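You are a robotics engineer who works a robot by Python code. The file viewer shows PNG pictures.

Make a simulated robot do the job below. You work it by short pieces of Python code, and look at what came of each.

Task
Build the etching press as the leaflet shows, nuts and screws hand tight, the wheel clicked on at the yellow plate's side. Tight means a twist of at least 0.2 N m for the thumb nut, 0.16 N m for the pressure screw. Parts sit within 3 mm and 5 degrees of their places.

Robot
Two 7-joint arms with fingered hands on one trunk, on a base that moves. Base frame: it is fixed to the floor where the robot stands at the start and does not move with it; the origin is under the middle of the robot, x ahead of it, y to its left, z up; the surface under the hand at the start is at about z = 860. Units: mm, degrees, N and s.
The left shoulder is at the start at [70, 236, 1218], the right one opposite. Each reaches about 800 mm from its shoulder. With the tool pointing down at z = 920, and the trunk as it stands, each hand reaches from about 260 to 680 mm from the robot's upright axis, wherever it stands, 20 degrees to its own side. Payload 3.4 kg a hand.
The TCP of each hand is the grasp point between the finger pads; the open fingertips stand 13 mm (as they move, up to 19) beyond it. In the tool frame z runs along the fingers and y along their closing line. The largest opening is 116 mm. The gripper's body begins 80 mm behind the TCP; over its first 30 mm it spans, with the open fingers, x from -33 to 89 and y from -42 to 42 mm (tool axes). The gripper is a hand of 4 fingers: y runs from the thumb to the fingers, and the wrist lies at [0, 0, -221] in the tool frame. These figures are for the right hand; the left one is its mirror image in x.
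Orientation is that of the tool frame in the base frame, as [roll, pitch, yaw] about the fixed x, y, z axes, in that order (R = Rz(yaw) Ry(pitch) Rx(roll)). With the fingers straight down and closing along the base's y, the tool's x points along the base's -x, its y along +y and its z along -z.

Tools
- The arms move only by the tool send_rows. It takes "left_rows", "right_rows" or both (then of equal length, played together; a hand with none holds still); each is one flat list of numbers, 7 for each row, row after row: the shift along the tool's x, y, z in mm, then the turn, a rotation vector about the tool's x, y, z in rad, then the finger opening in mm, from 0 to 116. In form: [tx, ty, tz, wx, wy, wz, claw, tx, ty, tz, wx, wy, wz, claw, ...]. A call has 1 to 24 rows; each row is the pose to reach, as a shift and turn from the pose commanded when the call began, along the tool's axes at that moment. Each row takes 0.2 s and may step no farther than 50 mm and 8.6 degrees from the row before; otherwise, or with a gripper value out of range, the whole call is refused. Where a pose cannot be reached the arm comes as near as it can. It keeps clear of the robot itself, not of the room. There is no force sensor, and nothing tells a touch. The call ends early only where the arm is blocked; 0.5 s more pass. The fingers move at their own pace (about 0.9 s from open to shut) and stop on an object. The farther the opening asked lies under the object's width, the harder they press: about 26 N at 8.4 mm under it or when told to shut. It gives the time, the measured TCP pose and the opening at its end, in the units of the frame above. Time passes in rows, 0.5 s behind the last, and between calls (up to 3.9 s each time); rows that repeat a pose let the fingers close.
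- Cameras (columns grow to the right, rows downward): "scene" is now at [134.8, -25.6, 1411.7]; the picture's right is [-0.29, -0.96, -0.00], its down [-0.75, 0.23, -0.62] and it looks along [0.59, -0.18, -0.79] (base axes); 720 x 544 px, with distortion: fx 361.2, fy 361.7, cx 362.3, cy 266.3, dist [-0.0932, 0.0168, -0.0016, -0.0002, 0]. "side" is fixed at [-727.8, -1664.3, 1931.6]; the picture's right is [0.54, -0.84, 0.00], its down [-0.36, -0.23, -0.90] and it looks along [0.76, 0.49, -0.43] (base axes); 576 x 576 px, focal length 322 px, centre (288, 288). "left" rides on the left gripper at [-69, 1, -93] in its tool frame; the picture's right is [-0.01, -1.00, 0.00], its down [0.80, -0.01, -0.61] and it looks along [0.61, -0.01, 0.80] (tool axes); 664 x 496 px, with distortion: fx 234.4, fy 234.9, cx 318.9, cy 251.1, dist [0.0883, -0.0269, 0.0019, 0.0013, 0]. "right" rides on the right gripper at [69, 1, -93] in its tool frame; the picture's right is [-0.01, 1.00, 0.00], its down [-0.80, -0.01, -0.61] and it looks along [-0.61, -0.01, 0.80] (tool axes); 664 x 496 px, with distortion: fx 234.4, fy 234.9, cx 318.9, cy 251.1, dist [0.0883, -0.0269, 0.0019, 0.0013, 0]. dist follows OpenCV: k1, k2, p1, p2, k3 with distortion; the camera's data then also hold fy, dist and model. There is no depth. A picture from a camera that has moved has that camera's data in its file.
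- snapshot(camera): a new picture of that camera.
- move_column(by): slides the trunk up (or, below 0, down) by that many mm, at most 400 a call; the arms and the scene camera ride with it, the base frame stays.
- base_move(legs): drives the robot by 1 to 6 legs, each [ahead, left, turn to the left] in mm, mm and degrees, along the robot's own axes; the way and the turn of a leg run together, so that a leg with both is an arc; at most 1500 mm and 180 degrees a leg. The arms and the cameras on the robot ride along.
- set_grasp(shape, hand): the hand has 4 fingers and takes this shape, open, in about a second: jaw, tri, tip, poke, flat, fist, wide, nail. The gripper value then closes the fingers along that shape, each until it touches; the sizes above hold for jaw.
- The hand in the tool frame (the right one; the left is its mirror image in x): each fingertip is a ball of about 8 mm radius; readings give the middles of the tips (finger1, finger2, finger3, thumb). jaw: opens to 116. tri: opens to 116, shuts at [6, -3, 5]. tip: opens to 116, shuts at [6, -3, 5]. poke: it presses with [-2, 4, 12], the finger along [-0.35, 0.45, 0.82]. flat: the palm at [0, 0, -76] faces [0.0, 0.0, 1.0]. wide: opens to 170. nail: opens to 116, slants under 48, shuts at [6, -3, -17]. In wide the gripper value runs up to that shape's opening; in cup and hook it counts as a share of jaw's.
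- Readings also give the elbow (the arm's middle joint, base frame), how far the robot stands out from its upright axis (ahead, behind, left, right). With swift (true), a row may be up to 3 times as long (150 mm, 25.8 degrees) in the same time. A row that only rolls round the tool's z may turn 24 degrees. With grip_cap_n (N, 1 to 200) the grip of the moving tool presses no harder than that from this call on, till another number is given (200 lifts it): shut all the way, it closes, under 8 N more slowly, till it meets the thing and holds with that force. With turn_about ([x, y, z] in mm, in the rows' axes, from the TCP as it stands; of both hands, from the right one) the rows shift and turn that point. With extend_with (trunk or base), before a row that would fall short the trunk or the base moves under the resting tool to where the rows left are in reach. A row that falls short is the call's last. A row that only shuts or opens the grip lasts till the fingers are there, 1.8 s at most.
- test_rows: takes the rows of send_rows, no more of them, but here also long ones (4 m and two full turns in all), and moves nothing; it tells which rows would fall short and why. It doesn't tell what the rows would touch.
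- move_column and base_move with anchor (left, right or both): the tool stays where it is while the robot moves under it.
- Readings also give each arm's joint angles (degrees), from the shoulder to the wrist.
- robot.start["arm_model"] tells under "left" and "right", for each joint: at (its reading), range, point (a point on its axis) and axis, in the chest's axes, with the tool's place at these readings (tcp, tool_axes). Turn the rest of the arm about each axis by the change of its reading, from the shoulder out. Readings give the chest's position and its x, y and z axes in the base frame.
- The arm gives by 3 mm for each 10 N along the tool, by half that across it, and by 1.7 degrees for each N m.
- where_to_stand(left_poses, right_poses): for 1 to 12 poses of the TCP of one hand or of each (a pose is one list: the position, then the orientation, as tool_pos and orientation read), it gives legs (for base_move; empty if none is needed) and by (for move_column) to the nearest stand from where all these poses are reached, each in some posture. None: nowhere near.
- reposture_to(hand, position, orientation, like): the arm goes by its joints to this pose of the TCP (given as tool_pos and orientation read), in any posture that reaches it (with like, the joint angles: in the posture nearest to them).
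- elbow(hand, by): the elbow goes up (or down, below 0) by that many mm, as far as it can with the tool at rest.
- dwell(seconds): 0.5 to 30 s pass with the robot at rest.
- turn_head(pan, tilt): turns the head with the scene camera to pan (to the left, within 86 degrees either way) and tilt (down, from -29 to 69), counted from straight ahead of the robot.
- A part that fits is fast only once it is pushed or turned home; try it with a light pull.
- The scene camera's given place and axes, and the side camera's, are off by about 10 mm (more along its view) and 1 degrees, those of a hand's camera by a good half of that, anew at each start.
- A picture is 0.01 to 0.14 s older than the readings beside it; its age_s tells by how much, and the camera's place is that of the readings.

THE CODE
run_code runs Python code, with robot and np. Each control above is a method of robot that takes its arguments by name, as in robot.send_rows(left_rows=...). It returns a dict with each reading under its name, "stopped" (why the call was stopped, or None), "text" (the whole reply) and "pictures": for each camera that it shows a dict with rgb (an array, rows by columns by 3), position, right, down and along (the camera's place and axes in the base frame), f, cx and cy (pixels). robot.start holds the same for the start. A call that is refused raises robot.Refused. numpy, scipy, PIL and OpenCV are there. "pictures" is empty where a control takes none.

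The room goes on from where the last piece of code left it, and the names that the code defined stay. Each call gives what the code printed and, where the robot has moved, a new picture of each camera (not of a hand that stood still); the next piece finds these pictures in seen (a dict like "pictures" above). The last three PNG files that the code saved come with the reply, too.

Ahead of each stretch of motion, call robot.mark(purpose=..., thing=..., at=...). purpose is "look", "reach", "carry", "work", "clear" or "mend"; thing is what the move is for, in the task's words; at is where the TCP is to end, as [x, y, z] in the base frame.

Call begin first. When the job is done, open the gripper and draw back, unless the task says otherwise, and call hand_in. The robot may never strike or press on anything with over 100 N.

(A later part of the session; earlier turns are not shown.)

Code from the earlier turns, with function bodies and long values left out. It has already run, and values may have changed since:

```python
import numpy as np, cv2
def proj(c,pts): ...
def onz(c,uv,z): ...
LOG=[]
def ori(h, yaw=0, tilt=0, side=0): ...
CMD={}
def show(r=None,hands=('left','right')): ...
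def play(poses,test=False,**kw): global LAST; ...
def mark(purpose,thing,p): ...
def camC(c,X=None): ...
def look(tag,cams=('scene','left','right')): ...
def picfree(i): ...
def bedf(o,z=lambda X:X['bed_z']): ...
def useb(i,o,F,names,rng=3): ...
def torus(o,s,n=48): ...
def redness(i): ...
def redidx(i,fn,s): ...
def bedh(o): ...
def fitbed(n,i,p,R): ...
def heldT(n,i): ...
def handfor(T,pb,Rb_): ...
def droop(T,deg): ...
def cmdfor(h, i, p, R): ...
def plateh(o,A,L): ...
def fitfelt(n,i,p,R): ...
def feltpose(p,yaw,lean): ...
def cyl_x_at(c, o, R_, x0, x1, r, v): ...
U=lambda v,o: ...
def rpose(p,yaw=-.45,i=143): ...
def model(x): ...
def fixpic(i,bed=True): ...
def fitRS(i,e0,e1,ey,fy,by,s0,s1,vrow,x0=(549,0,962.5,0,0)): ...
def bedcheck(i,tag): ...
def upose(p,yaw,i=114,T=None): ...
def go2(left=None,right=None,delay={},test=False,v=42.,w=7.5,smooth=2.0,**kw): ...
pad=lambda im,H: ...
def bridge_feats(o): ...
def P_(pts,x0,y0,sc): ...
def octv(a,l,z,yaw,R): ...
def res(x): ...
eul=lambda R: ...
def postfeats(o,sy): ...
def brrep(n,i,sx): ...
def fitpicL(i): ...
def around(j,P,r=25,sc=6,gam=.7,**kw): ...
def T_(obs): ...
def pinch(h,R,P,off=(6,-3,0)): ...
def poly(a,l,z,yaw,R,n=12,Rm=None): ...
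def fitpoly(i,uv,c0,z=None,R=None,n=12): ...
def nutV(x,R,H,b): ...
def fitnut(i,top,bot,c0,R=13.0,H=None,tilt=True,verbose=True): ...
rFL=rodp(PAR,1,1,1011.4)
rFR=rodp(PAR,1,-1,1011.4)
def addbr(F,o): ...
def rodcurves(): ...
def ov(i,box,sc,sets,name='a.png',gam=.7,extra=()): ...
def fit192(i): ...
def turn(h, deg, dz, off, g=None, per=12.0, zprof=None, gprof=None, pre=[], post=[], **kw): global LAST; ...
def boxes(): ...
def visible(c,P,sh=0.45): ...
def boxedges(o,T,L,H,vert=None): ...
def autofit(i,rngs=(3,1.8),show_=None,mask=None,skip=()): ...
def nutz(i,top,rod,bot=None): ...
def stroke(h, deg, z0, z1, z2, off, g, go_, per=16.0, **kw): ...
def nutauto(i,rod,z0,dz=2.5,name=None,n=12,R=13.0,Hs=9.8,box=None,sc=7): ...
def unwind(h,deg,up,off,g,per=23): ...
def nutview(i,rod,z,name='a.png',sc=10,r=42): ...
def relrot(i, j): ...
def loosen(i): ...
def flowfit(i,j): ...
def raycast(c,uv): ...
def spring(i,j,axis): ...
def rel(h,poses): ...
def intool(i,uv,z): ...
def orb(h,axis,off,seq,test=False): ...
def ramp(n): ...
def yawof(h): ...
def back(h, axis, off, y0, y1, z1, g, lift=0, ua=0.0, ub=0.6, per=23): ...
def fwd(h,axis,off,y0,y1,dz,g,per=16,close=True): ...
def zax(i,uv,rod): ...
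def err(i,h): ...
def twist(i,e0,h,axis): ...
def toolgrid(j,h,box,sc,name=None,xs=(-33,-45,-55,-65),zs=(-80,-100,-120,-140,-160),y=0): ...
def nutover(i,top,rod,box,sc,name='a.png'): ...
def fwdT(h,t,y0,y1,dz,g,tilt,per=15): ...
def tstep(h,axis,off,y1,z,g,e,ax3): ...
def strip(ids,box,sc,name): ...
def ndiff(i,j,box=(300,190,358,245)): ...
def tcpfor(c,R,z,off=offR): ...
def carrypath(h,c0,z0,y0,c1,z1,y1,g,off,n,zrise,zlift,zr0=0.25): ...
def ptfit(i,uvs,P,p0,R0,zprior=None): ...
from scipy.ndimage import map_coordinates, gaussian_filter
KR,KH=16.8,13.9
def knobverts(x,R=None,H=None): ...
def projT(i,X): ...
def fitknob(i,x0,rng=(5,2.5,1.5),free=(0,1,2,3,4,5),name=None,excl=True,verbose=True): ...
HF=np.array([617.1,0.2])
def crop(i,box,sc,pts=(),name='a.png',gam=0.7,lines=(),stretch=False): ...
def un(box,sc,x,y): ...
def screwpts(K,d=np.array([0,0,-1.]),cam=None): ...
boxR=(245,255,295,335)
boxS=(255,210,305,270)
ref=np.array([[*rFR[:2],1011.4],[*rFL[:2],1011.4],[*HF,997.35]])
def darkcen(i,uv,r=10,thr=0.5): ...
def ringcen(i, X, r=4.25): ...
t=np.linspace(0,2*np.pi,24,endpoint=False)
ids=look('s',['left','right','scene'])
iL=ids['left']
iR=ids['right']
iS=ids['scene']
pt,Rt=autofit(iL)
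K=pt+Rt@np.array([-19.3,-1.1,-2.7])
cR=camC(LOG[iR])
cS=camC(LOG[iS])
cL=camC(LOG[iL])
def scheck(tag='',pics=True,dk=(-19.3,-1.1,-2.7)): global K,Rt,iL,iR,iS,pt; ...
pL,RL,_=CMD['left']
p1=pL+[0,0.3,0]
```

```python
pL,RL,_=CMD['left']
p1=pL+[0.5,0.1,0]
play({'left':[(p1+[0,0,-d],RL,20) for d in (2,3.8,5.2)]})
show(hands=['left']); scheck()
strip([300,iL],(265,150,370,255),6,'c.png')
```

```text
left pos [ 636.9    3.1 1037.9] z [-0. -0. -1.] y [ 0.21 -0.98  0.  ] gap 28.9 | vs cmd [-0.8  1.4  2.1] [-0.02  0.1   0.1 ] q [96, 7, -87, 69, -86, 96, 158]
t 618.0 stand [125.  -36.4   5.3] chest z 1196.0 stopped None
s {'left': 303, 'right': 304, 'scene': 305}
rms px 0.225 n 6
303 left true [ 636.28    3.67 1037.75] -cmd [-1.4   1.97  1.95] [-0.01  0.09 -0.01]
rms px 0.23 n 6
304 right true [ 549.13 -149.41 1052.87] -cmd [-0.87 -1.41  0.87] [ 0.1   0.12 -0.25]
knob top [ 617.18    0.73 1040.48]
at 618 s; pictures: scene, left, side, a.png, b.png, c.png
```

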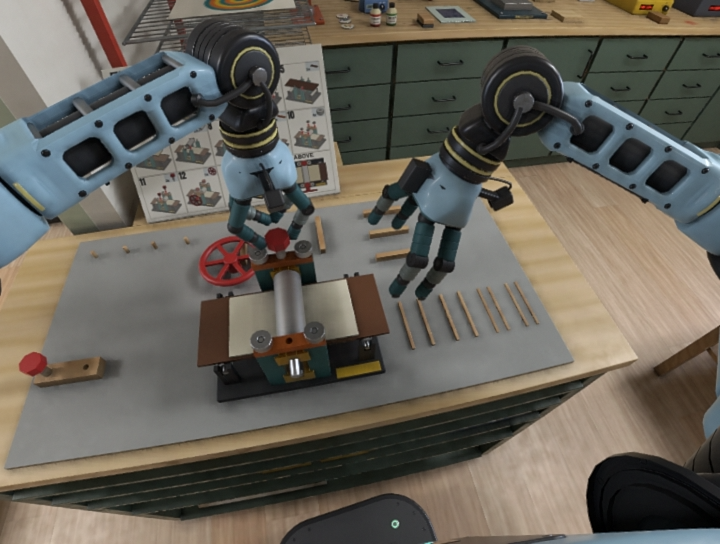

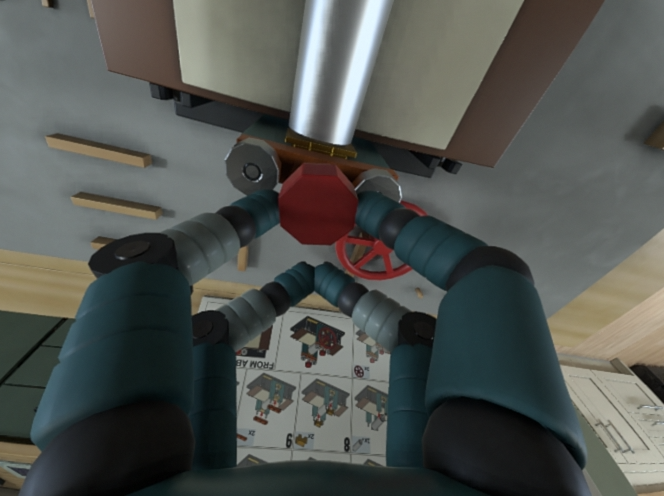

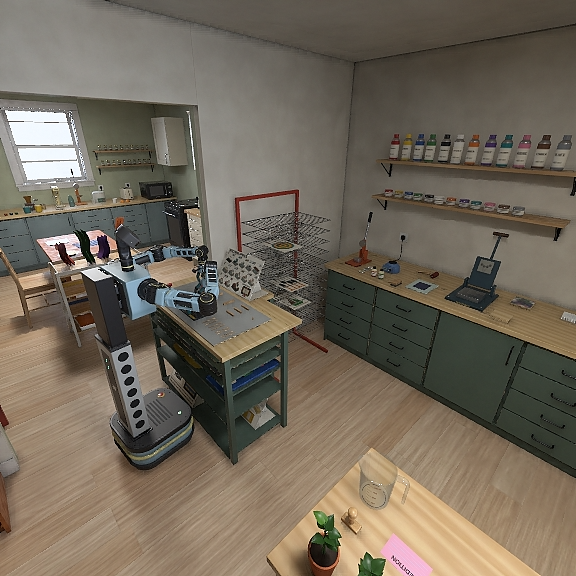

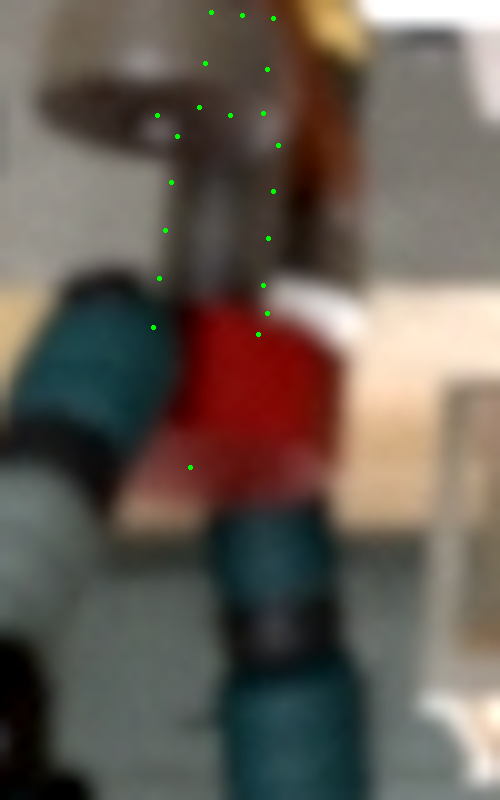

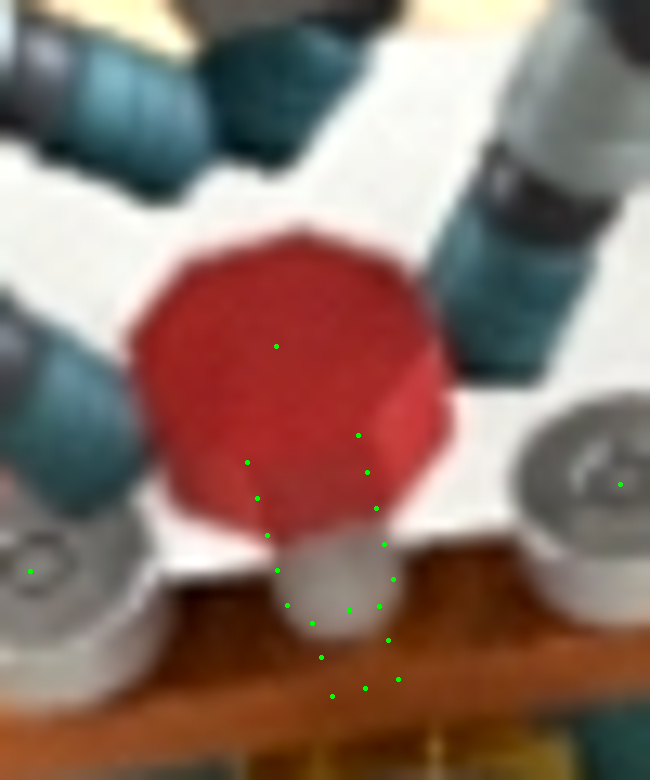

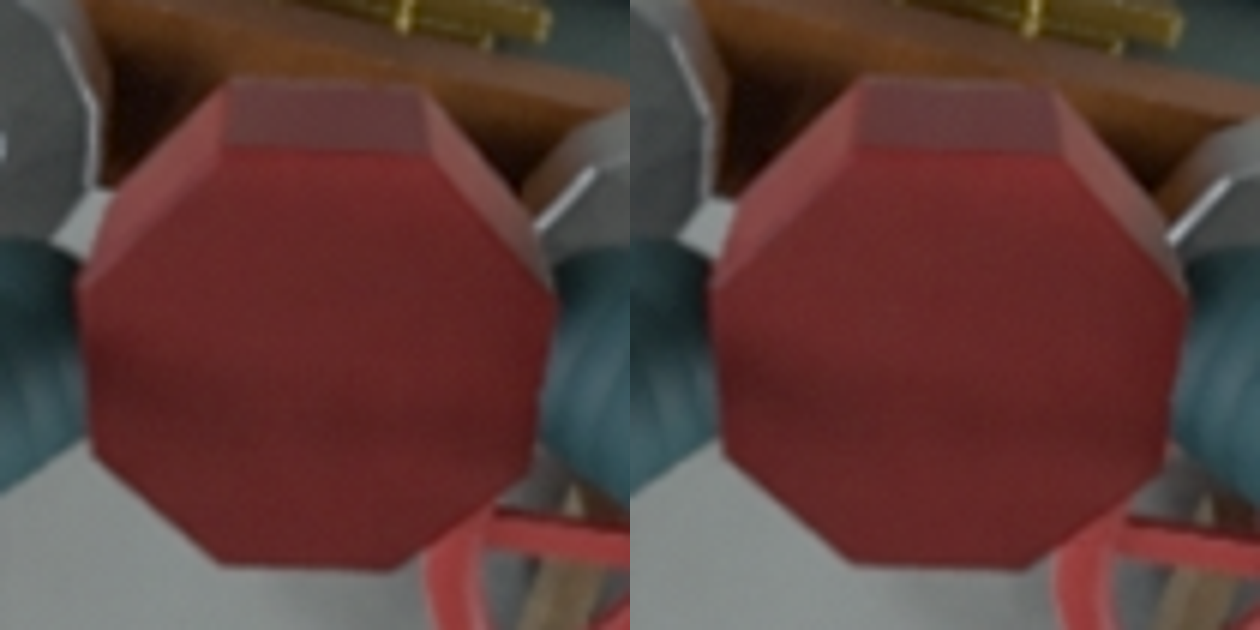

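```python
pL,RL,_=CMD['left']
play({'left':[(pL+[0,0,-d],RL,20) for d in (1,2)]})
show(hands=['left']); scheck(pics=False)
strip([303,iL],(265,150,370,255),6,'c.png')
```

```text
left pos [ 636.7    2.9 1037.5] z [-0. -0. -1.] y [ 0.21 -0.98  0.  ] gap 28.9 | vs cmd [-1.   1.2  3.7] [-0.02  0.1   0.1 ] q [96, 7, -87, 68, -86, 96, 158]
t 618.7 stand [125.1 -36.4   5.3] chest z 1196.1 stopped None
s {'left': 306, 'right': 307, 'scene': 308}
rms px 0.481 n 6
306 left true [ 636.08    3.52 1037.36] -cmd [-1.6   1.82  3.56] [-0.07  0.08  0.02]
rms px 0.262 n 6
307 right true [ 549.06 -149.3  1052.94] -cmd [-0.94 -1.3   0.94] [ 0.09  0.12 -0.26]
knob top [ 616.98    0.57 1040.09]
at 619 s; pictures: scene, side, c.png
```

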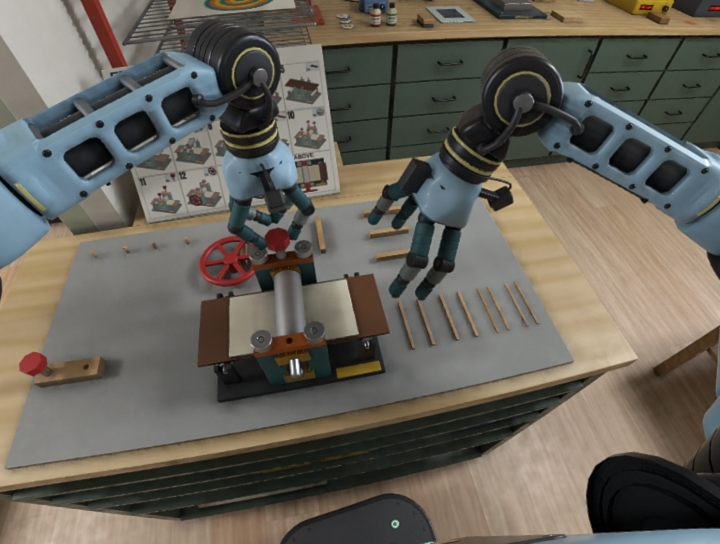

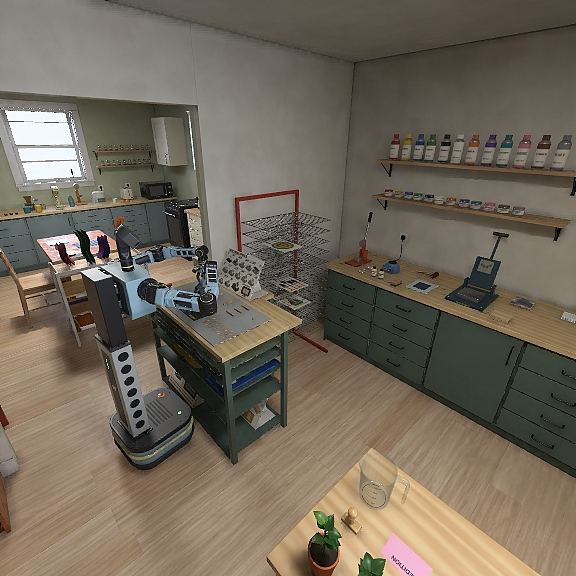

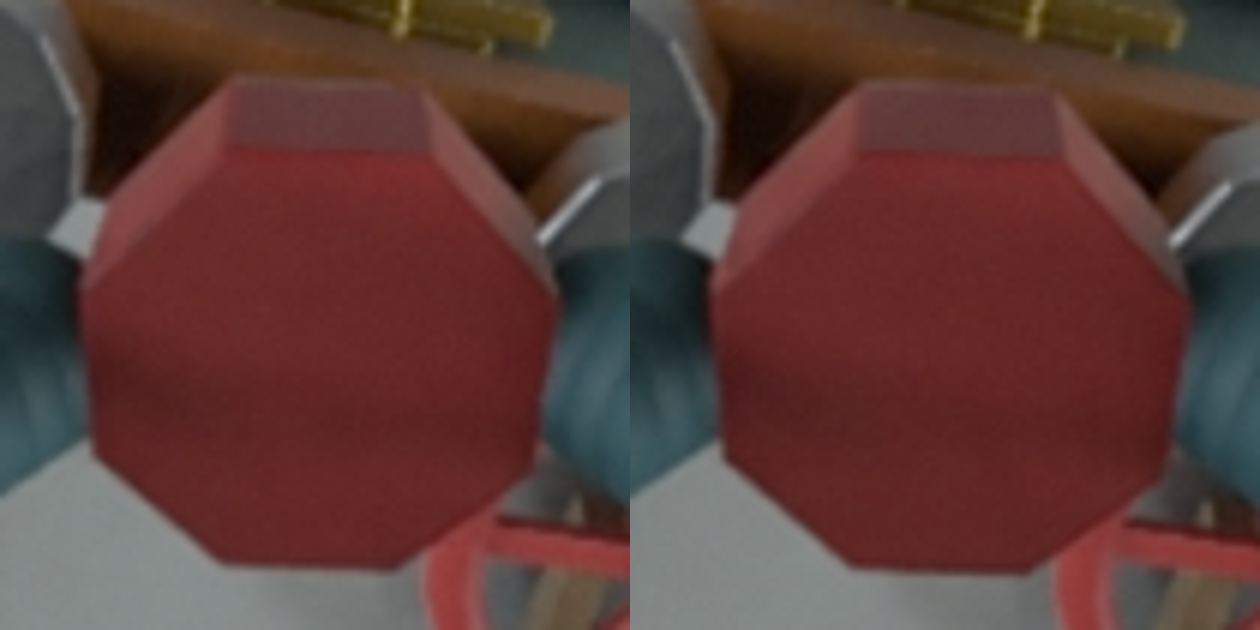

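```python
offS=np.array([-19.3,-1.0,0])
pL,RL,_=CMD['left']; axS=(pL+RL@offS)[:2]; print(axS)
mark('work','pressure screw',tcpfor(axS,ori('left',57),pL[2],offS))
fwd('left',axS,offS,372,57,0.2,20,close=False)
show(hands=['left']); scheck()
strip([306,iL],(265,150,370,255),6,'c.png')
```

```text
[618.59  -1.34]
left pos [ 628.2   16.7 1036.1] z [-0. -0. -1.] y [ 0.84 -0.55 -0.  ] gap 28.9 | vs cmd [-1.7  2.4  2.5] [-0.03  0.14 -0.  ] q [93, 11, -83, 74, -89, 98, -155]
t 623.5 stand [125.1 -36.4   5.3] chest z 1196.0 stopped None
s {'left': 309, 'right': 310, 'scene': 311}
rms px 0.242 n 6
309 left true [ 628.48   16.82 1036.15] -cmd [-1.46  2.52  2.55] [0.12 0.17 0.23]
rms px 0.217 n 6
310 right true [ 549.29 -149.59 1052.86] -cmd [-0.71 -1.59  0.86] [ 0.1   0.07 -0.22]
knob top [ 617.12    1.18 1038.85]
at 624 s; pictures: scene, left, side, a.png, b.png, c.png
```

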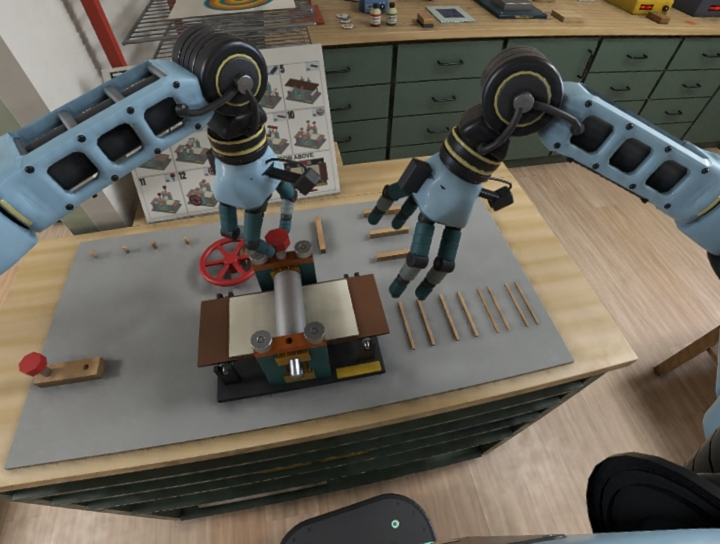

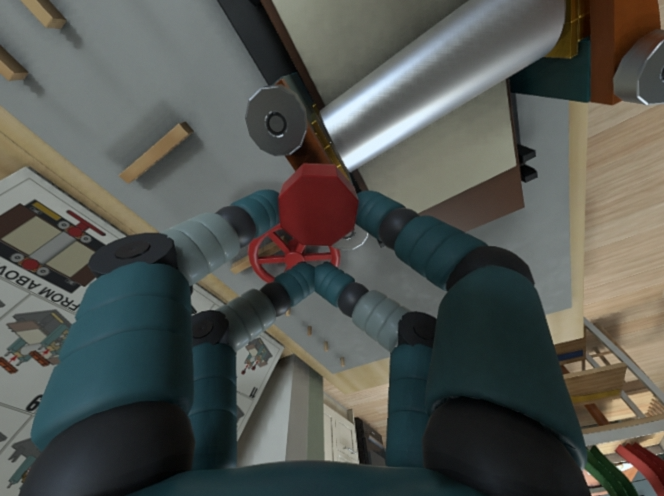

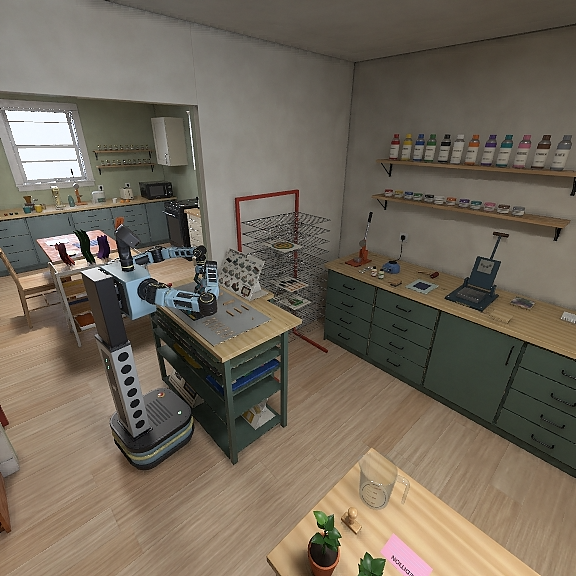

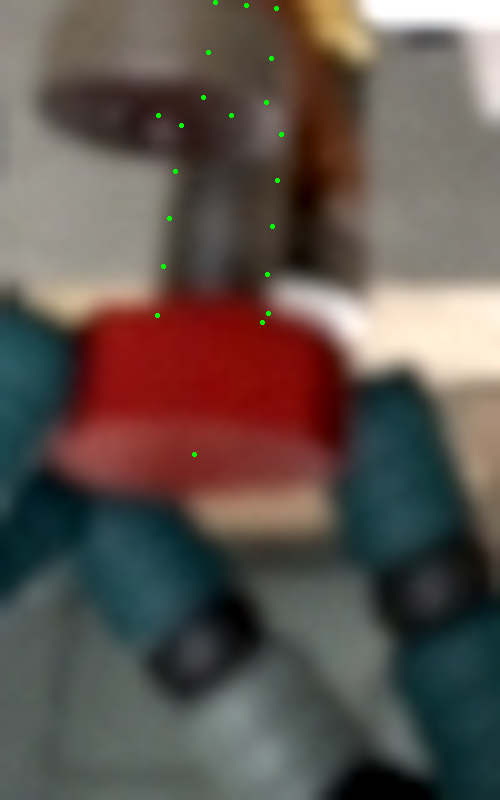

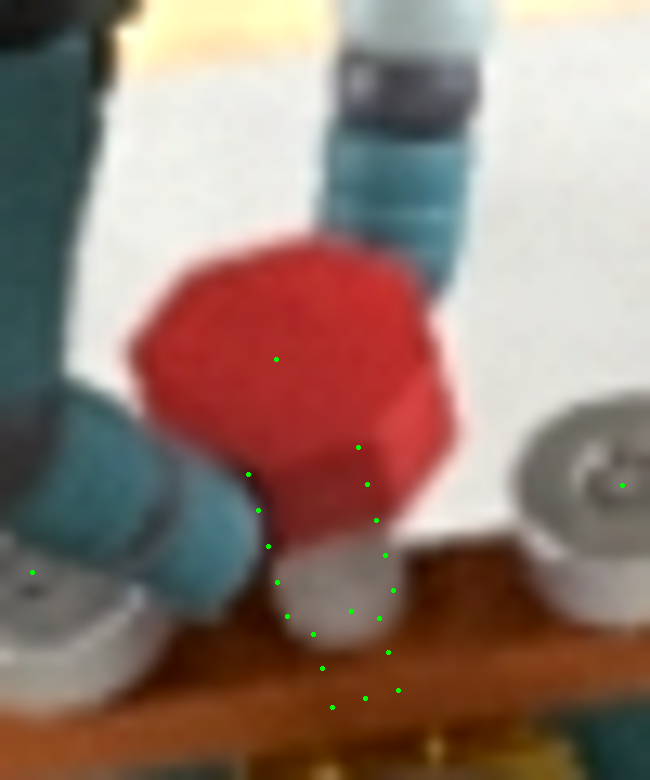

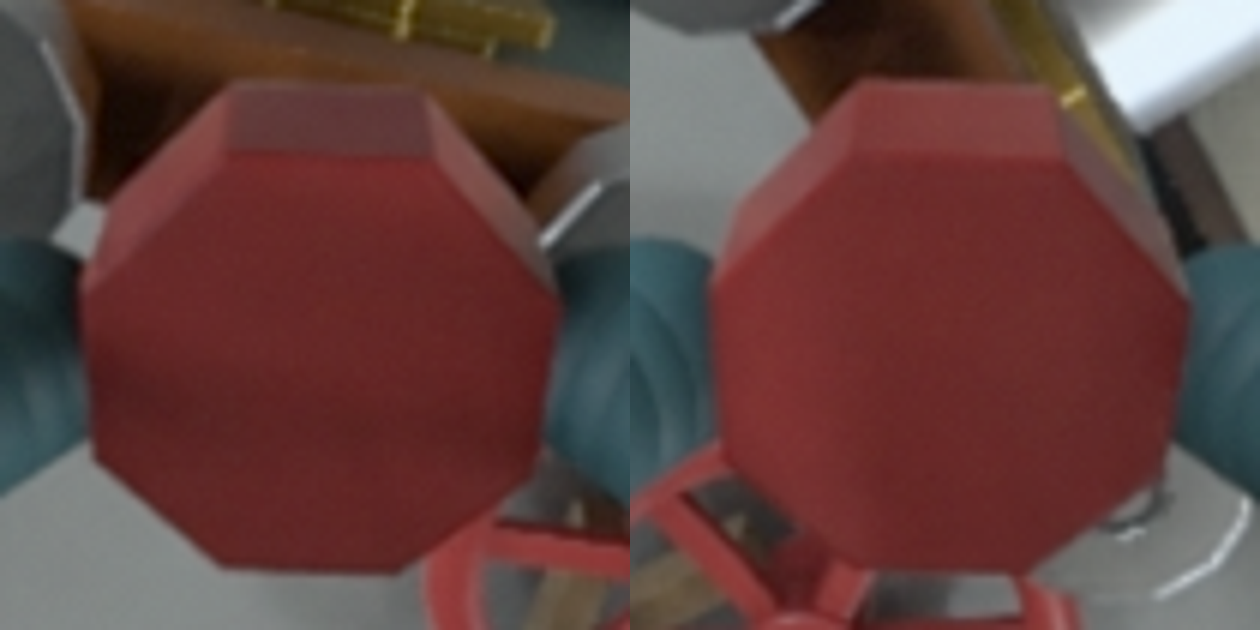

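```python
axS=axS+[0,-0.3]
back('left',axS,offS,57,372,1034.6,44)
show(hands=['left']); scheck(pics=False)
xk=fitknob(iL,[-19.5,-0.5,-3,1,0,0],free=(0,1,2,3),name='c.png')
```

```text
left pos [ 637.3    1.9 1036.5] z [ 0. -0. -1.] y [ 0.21 -0.98  0.  ] gap 44.6 | vs cmd [-0.4  0.5  1.9] [-0.17 -0.14  0.2 ] q [96, 8, -88, 69, -85, 95, 158]
t 628.0 stand [125.1 -36.4   5.3] chest z 1197.5 stopped None
s {'left': 312, 'right': 313, 'scene': 314}
rms px 0.289 n 6
312 left true [ 636.36    2.84 1036.3 ] -cmd [-1.32  1.45  1.7 ] [-0.12  0.04  0.29]
rms px 0.24 n 6
313 right true [ 549.17 -149.82 1052.62] -cmd [-0.83 -1.82  0.62] [ 0.2   0.12 -0.27]
knob top [ 617.27   -0.19 1039.02]
knob [-19.33  -2.21  -3.31   2.02   0.     0.  ] sd [0.15 0.04 0.21 0.76] rms 0.38 n 46
at 628 s; pictures: scene, left, side, c.png
```

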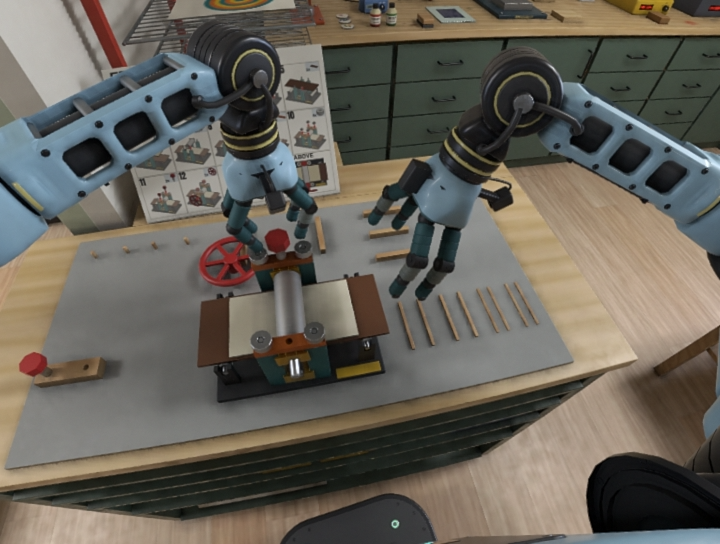

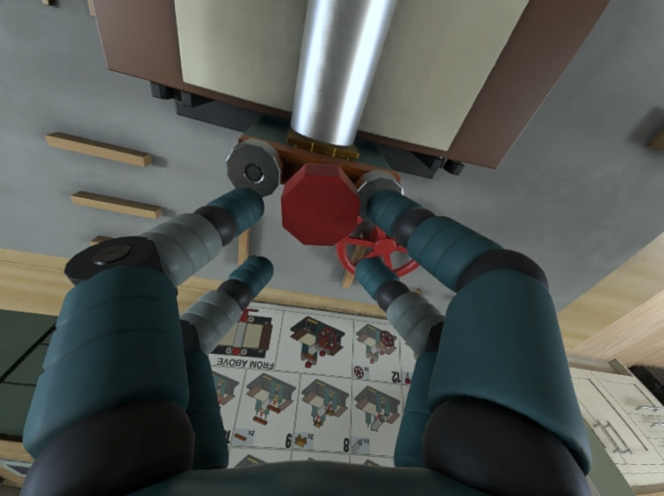

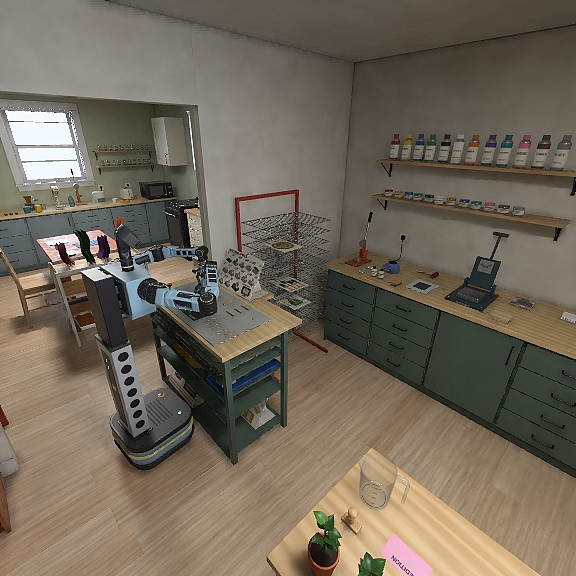

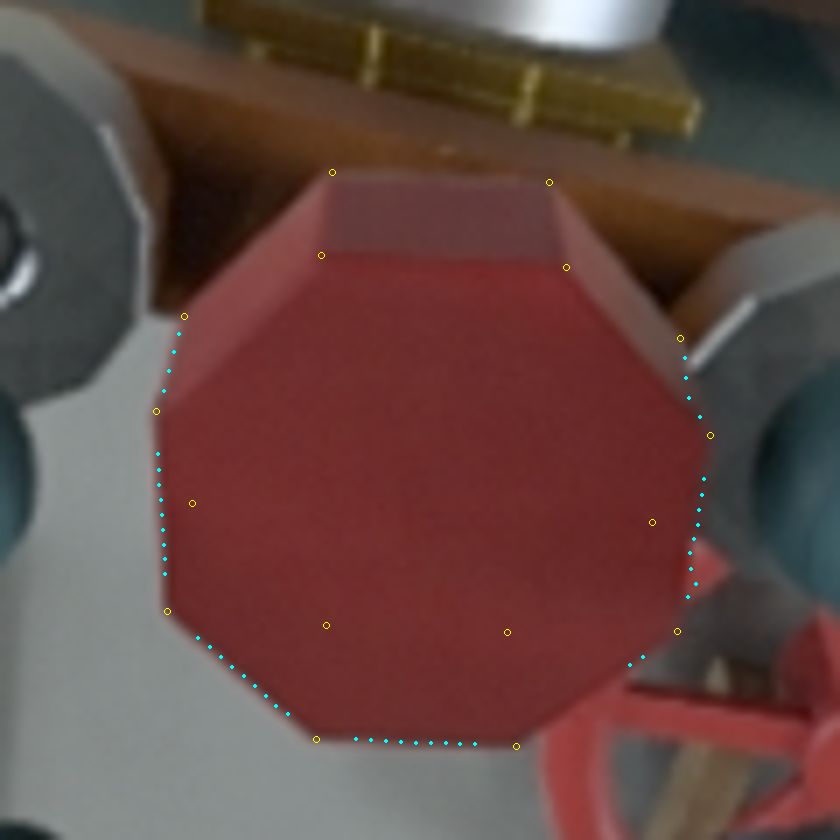

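```python
axS=axS+[0,0.7]
fwd('left',axS,offS,372,57,1.1,20)
show(hands=['left']); scheck()
strip([309,iL],(265,150,370,255),6,'c.png')
```

```text
left pos [ 628.2   17.7 1034.8] z [-0.    0.01 -1.  ] y [ 0.84 -0.55 -0.01] gap 26.1 | vs cmd [-1.8  3.   1.3] [ 0.42  0.09 -0.2 ] q [93, 11, -84, 73, -89, 98, -156]
t 633.4 stand [125.1 -36.4   5.3] chest z 1197.5 stopped None
s {'left': 315, 'right': 316, 'scene': 317}
rms px 0.489 n 6
315 left true [ 629.25   16.63 1033.72] -cmd [-0.69  1.93  0.22] [0.49 0.53 0.2 ]
rms px 0.231 n 6
316 right true [ 548.82 -149.37 1052.76] -cmd [-1.18 -1.37  0.76] [ 0.13  0.03 -0.25]
knob top [ 617.9     0.98 1036.39]
at 633 s; pictures: scene, left, side, a.png, b.png, c.png
```

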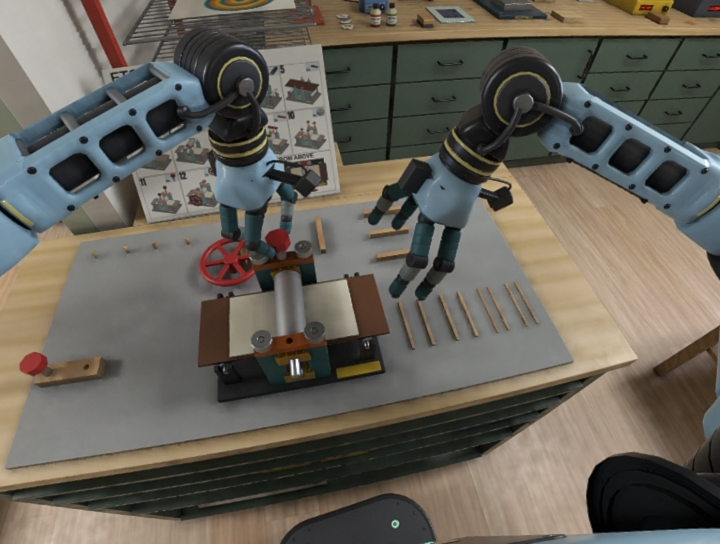

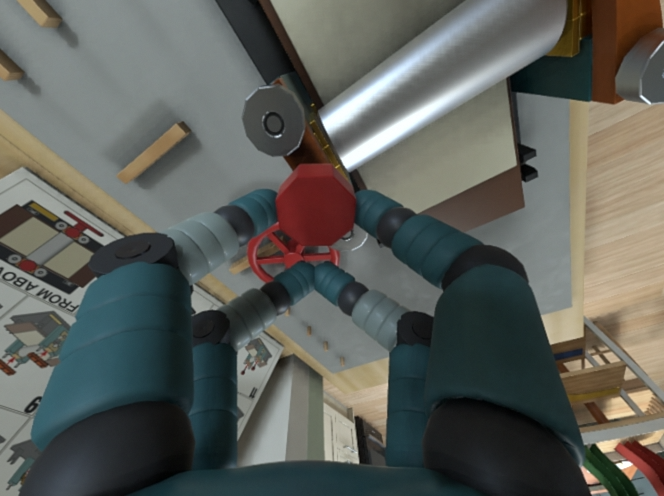

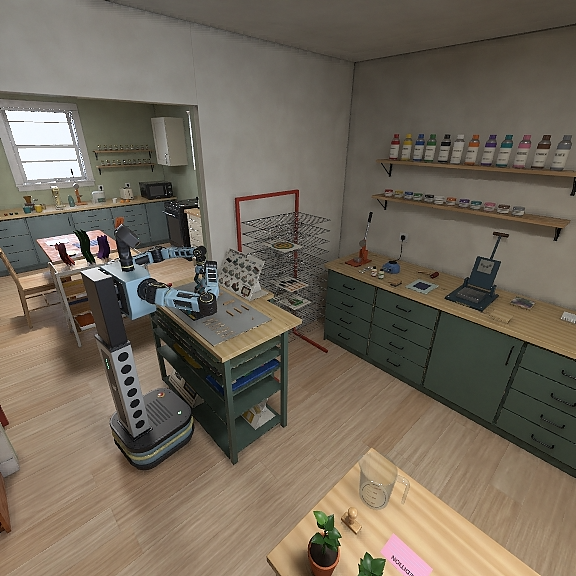

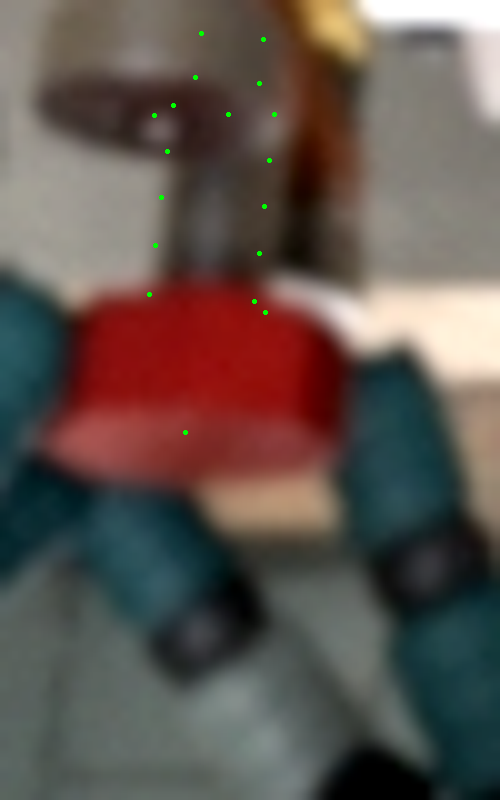

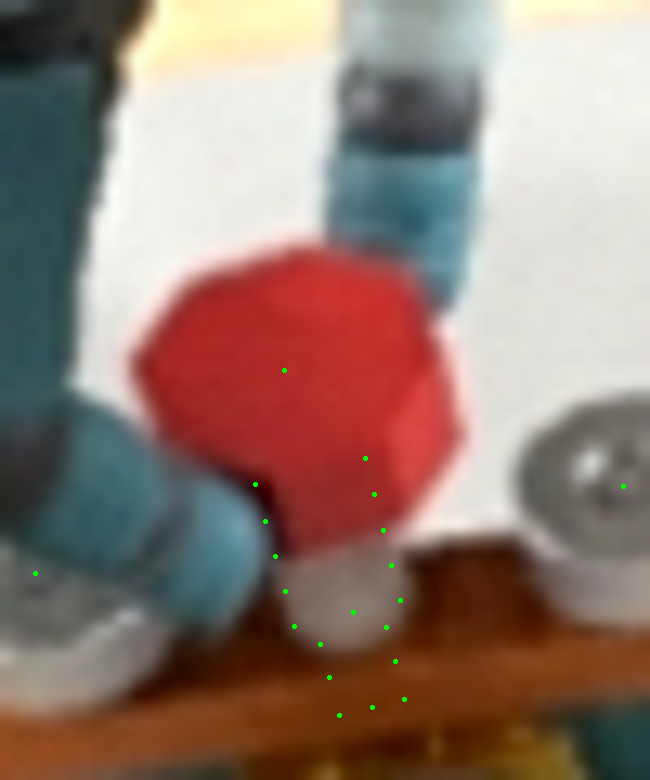

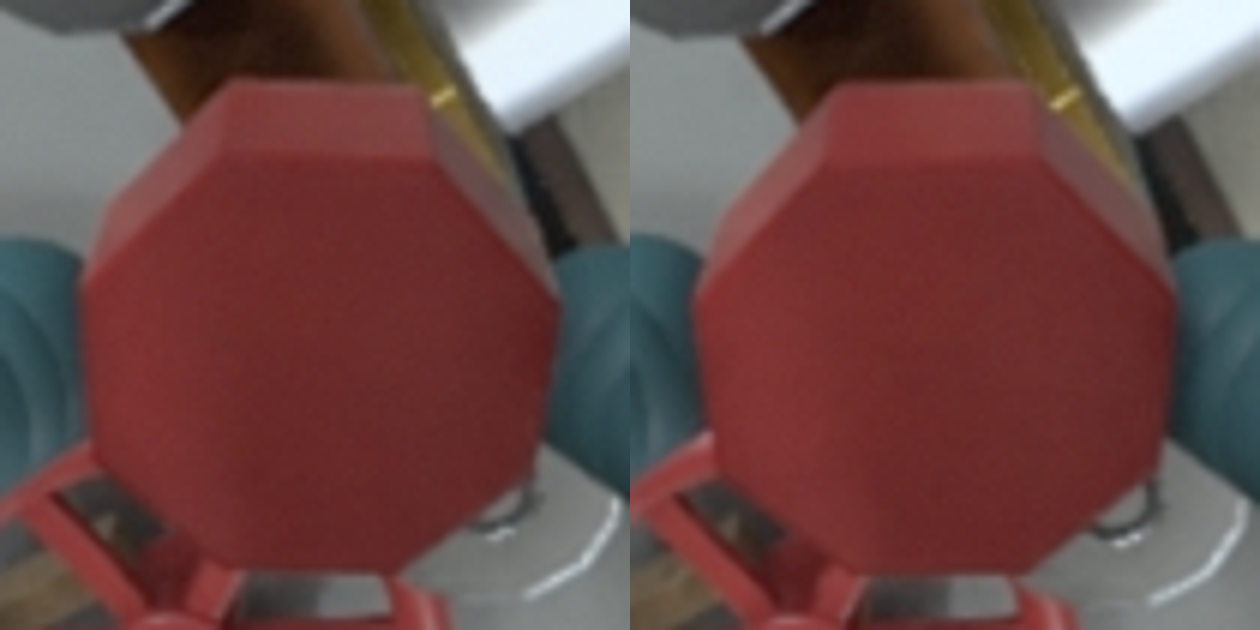

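```python
def knobz(i,H,z0=1038):
    c=camC(LOG[i]); im=LOG[i]['rgb'].astype(float); red=(im[...,0]-0.5*(im[...,1]+im[...,2]))/(im.sum(2)+30)*3
    v=np.array([H[0],H[1],z0])-c['position']; d=np.array([v[0],v[1],0]); d/=np.linalg.norm(d); s=np.array([-d[1],d[0],0]); out=[]
    for rr,dz,sg in ((-16.0,-KH,1),(16.0,0,-1)):
        zs=np.arange(-6,6,0.1); vals=[]
        for o in (-3,-1.5,0,1.5,3):
            P=np.array([[H[0],H[1],z0+dz+q] for q in zs])+d*rr+s*o; uv=proj(c,P); vals.append(map_coordinates(red,[uv[:,1],uv[:,0]],order=1))
        w=np.mean(vals,0); m=(w[:15].mean()+w[-15:].mean())/2; k=np.where((w[:-1]-m)*(w[1:]-m)<=0)[0]
        out.append(z0+zs[k].mean() if len(k) else np.nan)
    return np.round(out,2)
for i in (304,307,310,313,316): print(i,knobz(i,HF))
iC=iL
back('left',axS,offS,57,372,1033.5,44)
show(hands=['left']); scheck(pics=False); print(knobz(iR,HF))
xk=fitknob(iL,[-19.5,-0.5,-3,1,0,0],free=(0,1,2,3),name='c.png')
```

```text
304 [1040.5 1039.3]
307 [1040.5 1039. ]
310 [1039.7 1040.1]
313 [1039.8 1038.7]
316 [1038.3 1039.3]
left pos [ 636.4    3.5 1035.4] z [ 0. -0. -1.] y [ 0.21 -0.98  0.  ] gap 44.4 | vs cmd [-1.3  1.4  1.9] [-0.1  -0.02  0.1 ] q [96, 8, -87, 69, -86, 96, 158]
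t 637.9 stand [125.1 -36.4   5.3] chest z 1197.5 stopped None
s {'left': 318, 'right': 319, 'scene': 320}
rms px 0.339 n 6
318 left true [ 636.89    3.76 1035.  ] -cmd [-0.79  1.67  1.5 ] [-0.08  0.14  0.23]
rms px 0.217 n 6
319 right true [ 549.26 -149.72 1052.78] -cmd [-0.74 -1.72  0.78] [ 0.12  0.13 -0.28]
knob top [ 617.8     0.75 1037.76]
[1038.5 1037.6]
knob [-20.03  -1.56  -3.44  -0.42   0.     0.  ] sd [0.18 0.05 0.25 0.92] rms 0.43 n 47
at 638 s; pictures: scene, left, side, c.png
```

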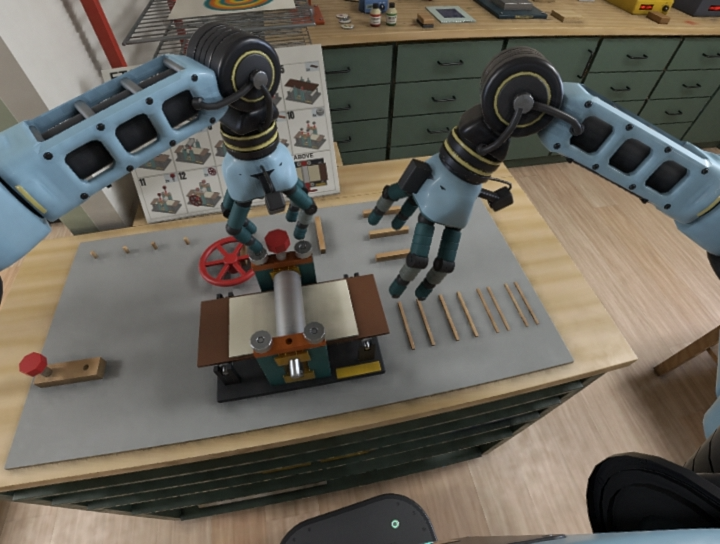

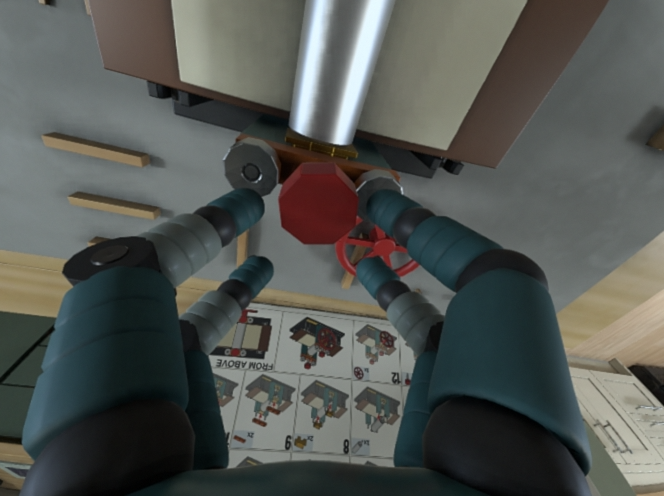

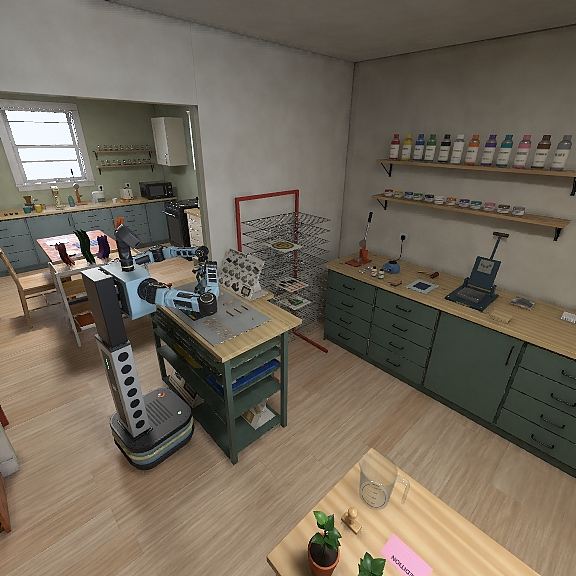

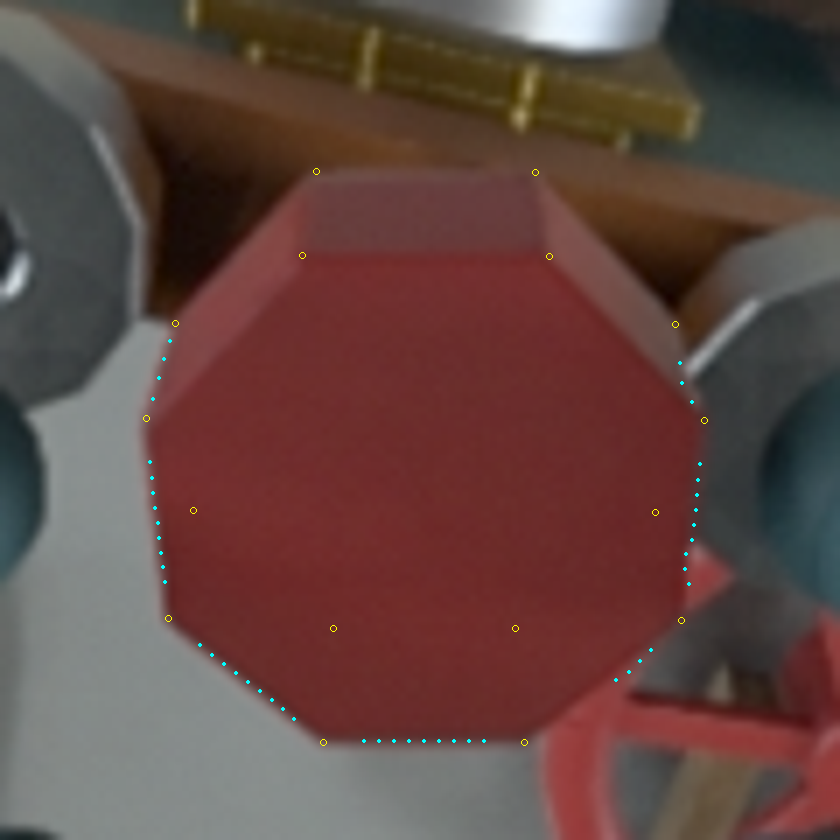

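```python
pL,RL,_=CMD['left']
axS=(pL+RL@np.array([-19.8,-1.5,0]))[:2]; offS=np.array([-19.3,-0.6,0]); print(axS)
eO=err(iL,'left'); axF=np.array([617.2,0.7,1037])
def knobphase(i,x0=(-19.4,-0.6,-3.2,0,0,0)):
    # phase from the far (lower) silhouette edges, robust to the background
    return fitknob(i,list(x0),free=(0,1,3),verbose=False)
ims=[iL]; yy=372; first=True
for y1 in (267,162,57):
    fwd('left',axS,offS,yy,y1,0.33,20,close=first); first=False; yy=y1
    i=look('s',['left'])['left']; ims.append(i); loosen(i); autofit(i); show(hands=['left'])
    xk=knobphase(i); tw=twist(i,eO,'left',axF); print('yaw',yy,'knob',np.round(xk,2),'twist',np.round(tw[0],2),np.round(tw[1],2),np.round(tw[2],1))
    if abs(xk[3])>4.5 or tw[1]>0.2: break
strip(ims,(265,150,370,255),4,'c.png')
```

```text
[618.    -0.56]
s {'left': 321}
rms px 0.993 n 6
321 left true [ 615.65  -19.54 1034.77] -cmd [-0.75  0.26  1.6 ] [ 0.01  0.11 -0.13]
left pos [ 616.5  -18.5 1033.9] z [-0.  0. -1.] y [-1.    0.06  0.  ] gap 26.2 | vs cmd [0.1 1.3 0.7] [ 0.11  0.19 -0.2 ] q [95, 6, -85, 73, -87, 96, 58]
t 640.7 stand [125.  -36.4   5.3] chest z 1197.8 stopped None
yaw 267 knob [-19.43  -0.49  -3.2   -0.19   0.     0.  ] twist -0.19 -0.21 [ 0.3 -9.4]
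s {'left': 322}
rms px 0.568 n 6
322 left true [ 597.93    7.9  1033.2 ] -cmd [-1.91  1.92  0.36] [0.15 0.29 0.07]
left pos [ 597.5    6.4 1033.7] z [-0.  0. -1.] y [0.31 0.95 0.  ] gap 26.2 | vs cmd [-2.3  0.5  0.9] [ 0.13  0.06 -0.  ] q [93, 13, -84, 82, -88, 97, -44]
t 642.9 stand [125.1 -36.4   5.3] chest z 1197.2 stopped None
yaw 162 knob [-20.35  -0.6   -3.2   -2.41   0.     0.  ] twist -0.07 -0.09 [-7.5  1.7]
s {'left': 323}
rms px 0.13 n 6
323 left true [ 628.16   18.24 1032.77] -cmd [-0.85  2.94  0.26] [0.03 0.14 0.3 ]
left pos [ 628.3   17.4 1033.1] z [-0.  0. -1.] y [ 0.84 -0.54 -0.  ] gap 25.4 | vs cmd [-0.8  2.1  0.6] [0.05 0.08 0.1 ] q [93, 11, -83, 74, -89, 98, -155]
t 645.1 stand [125.1 -36.4   5.3] chest z 1198.6 stopped None
yaw 57 knob [-19.84   0.11  -3.2   -2.19   0.     0.  ] twist 0.14 0.04 [-0.4  8.5]
at 645 s; pictures: scene, left, side, c.png
```

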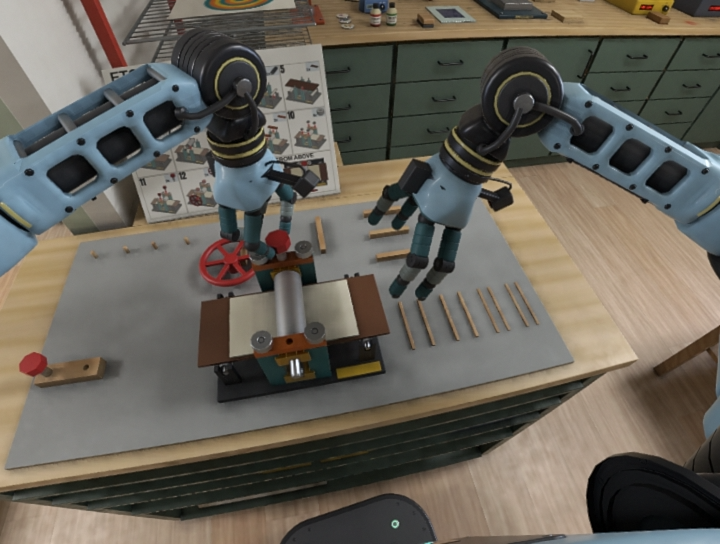

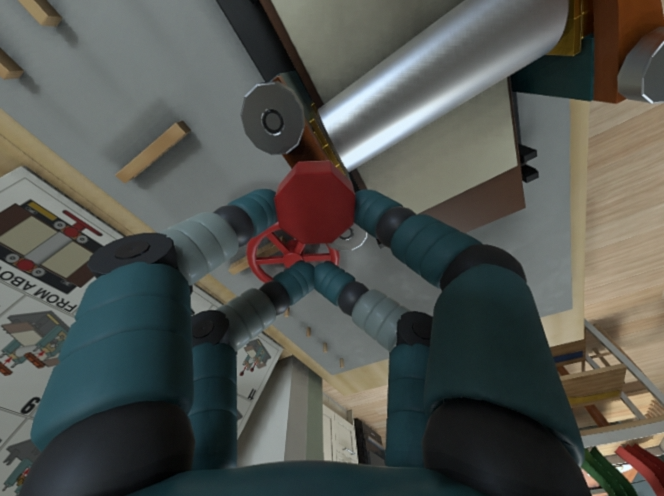

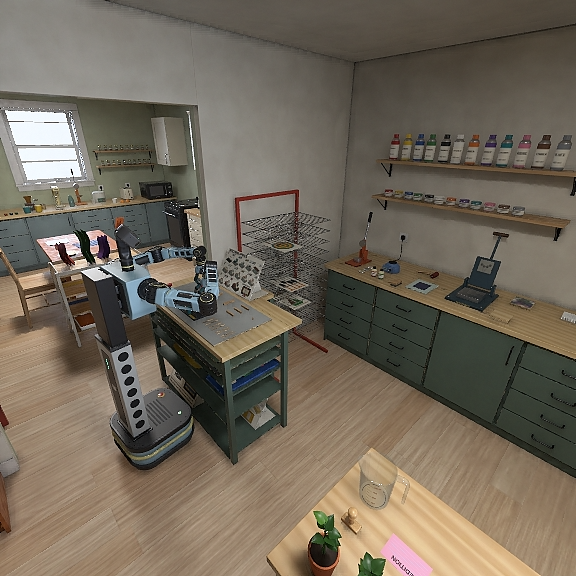

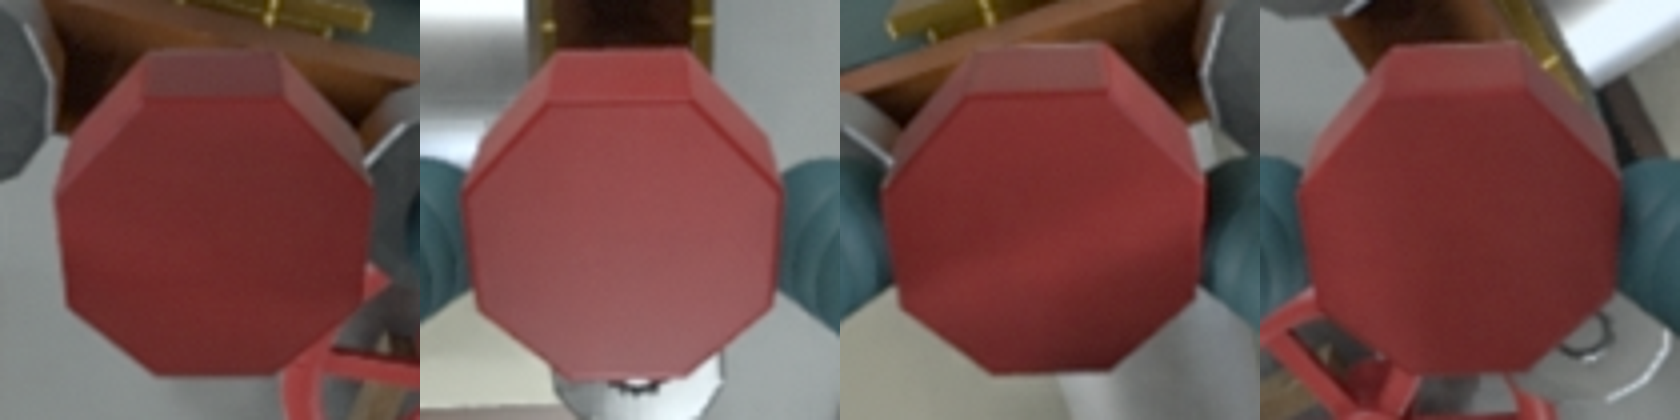

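```python
back('left',axS,offS,57,372,1032.4,44)
show(hands=['left']); scheck(pics=True); print(knobz(iR,HF,1037))
xk=fitknob(iL,[-19.5,-0.5,-3,1,0,0],free=(0,1,2,3),name='c.png')
```

```text
left pos [ 635.9    3.6 1034.1] z [ 0.  0. -1.] y [ 0.2  -0.98 -0.  ] gap 44.8 | vs cmd [-1.1  0.8  1.7] [ 0.24 -0.15 -0.2 ] q [95, 7, -86, 69, -87, 96, 158]
t 649.6 stand [125.1 -36.4   5.3] chest z 1197.4 stopped None
s {'left': 324, 'right': 325, 'scene': 326}
rms px 0.312 n 6
324 left true [ 636.09    3.75 1034.05] -cmd [-0.92  0.88  1.65] [ 0.2   0.06 -0.1 ]
rms px 0.197 n 6
325 right true [ 549.16 -150.11 1052.76] -cmd [-0.84 -2.11  0.76] [ 0.24  0.1  -0.29]
knob top [ 616.98    0.84 1036.75]
[1037.6 1036.8]
knob [-19.37  -1.35  -3.71  -2.75   0.     0.  ] sd [0.14 0.03 0.18 0.7 ] rms 0.36 n 45
at 650 s; pictures: scene, left, side, a.png, b.png, c.png
```

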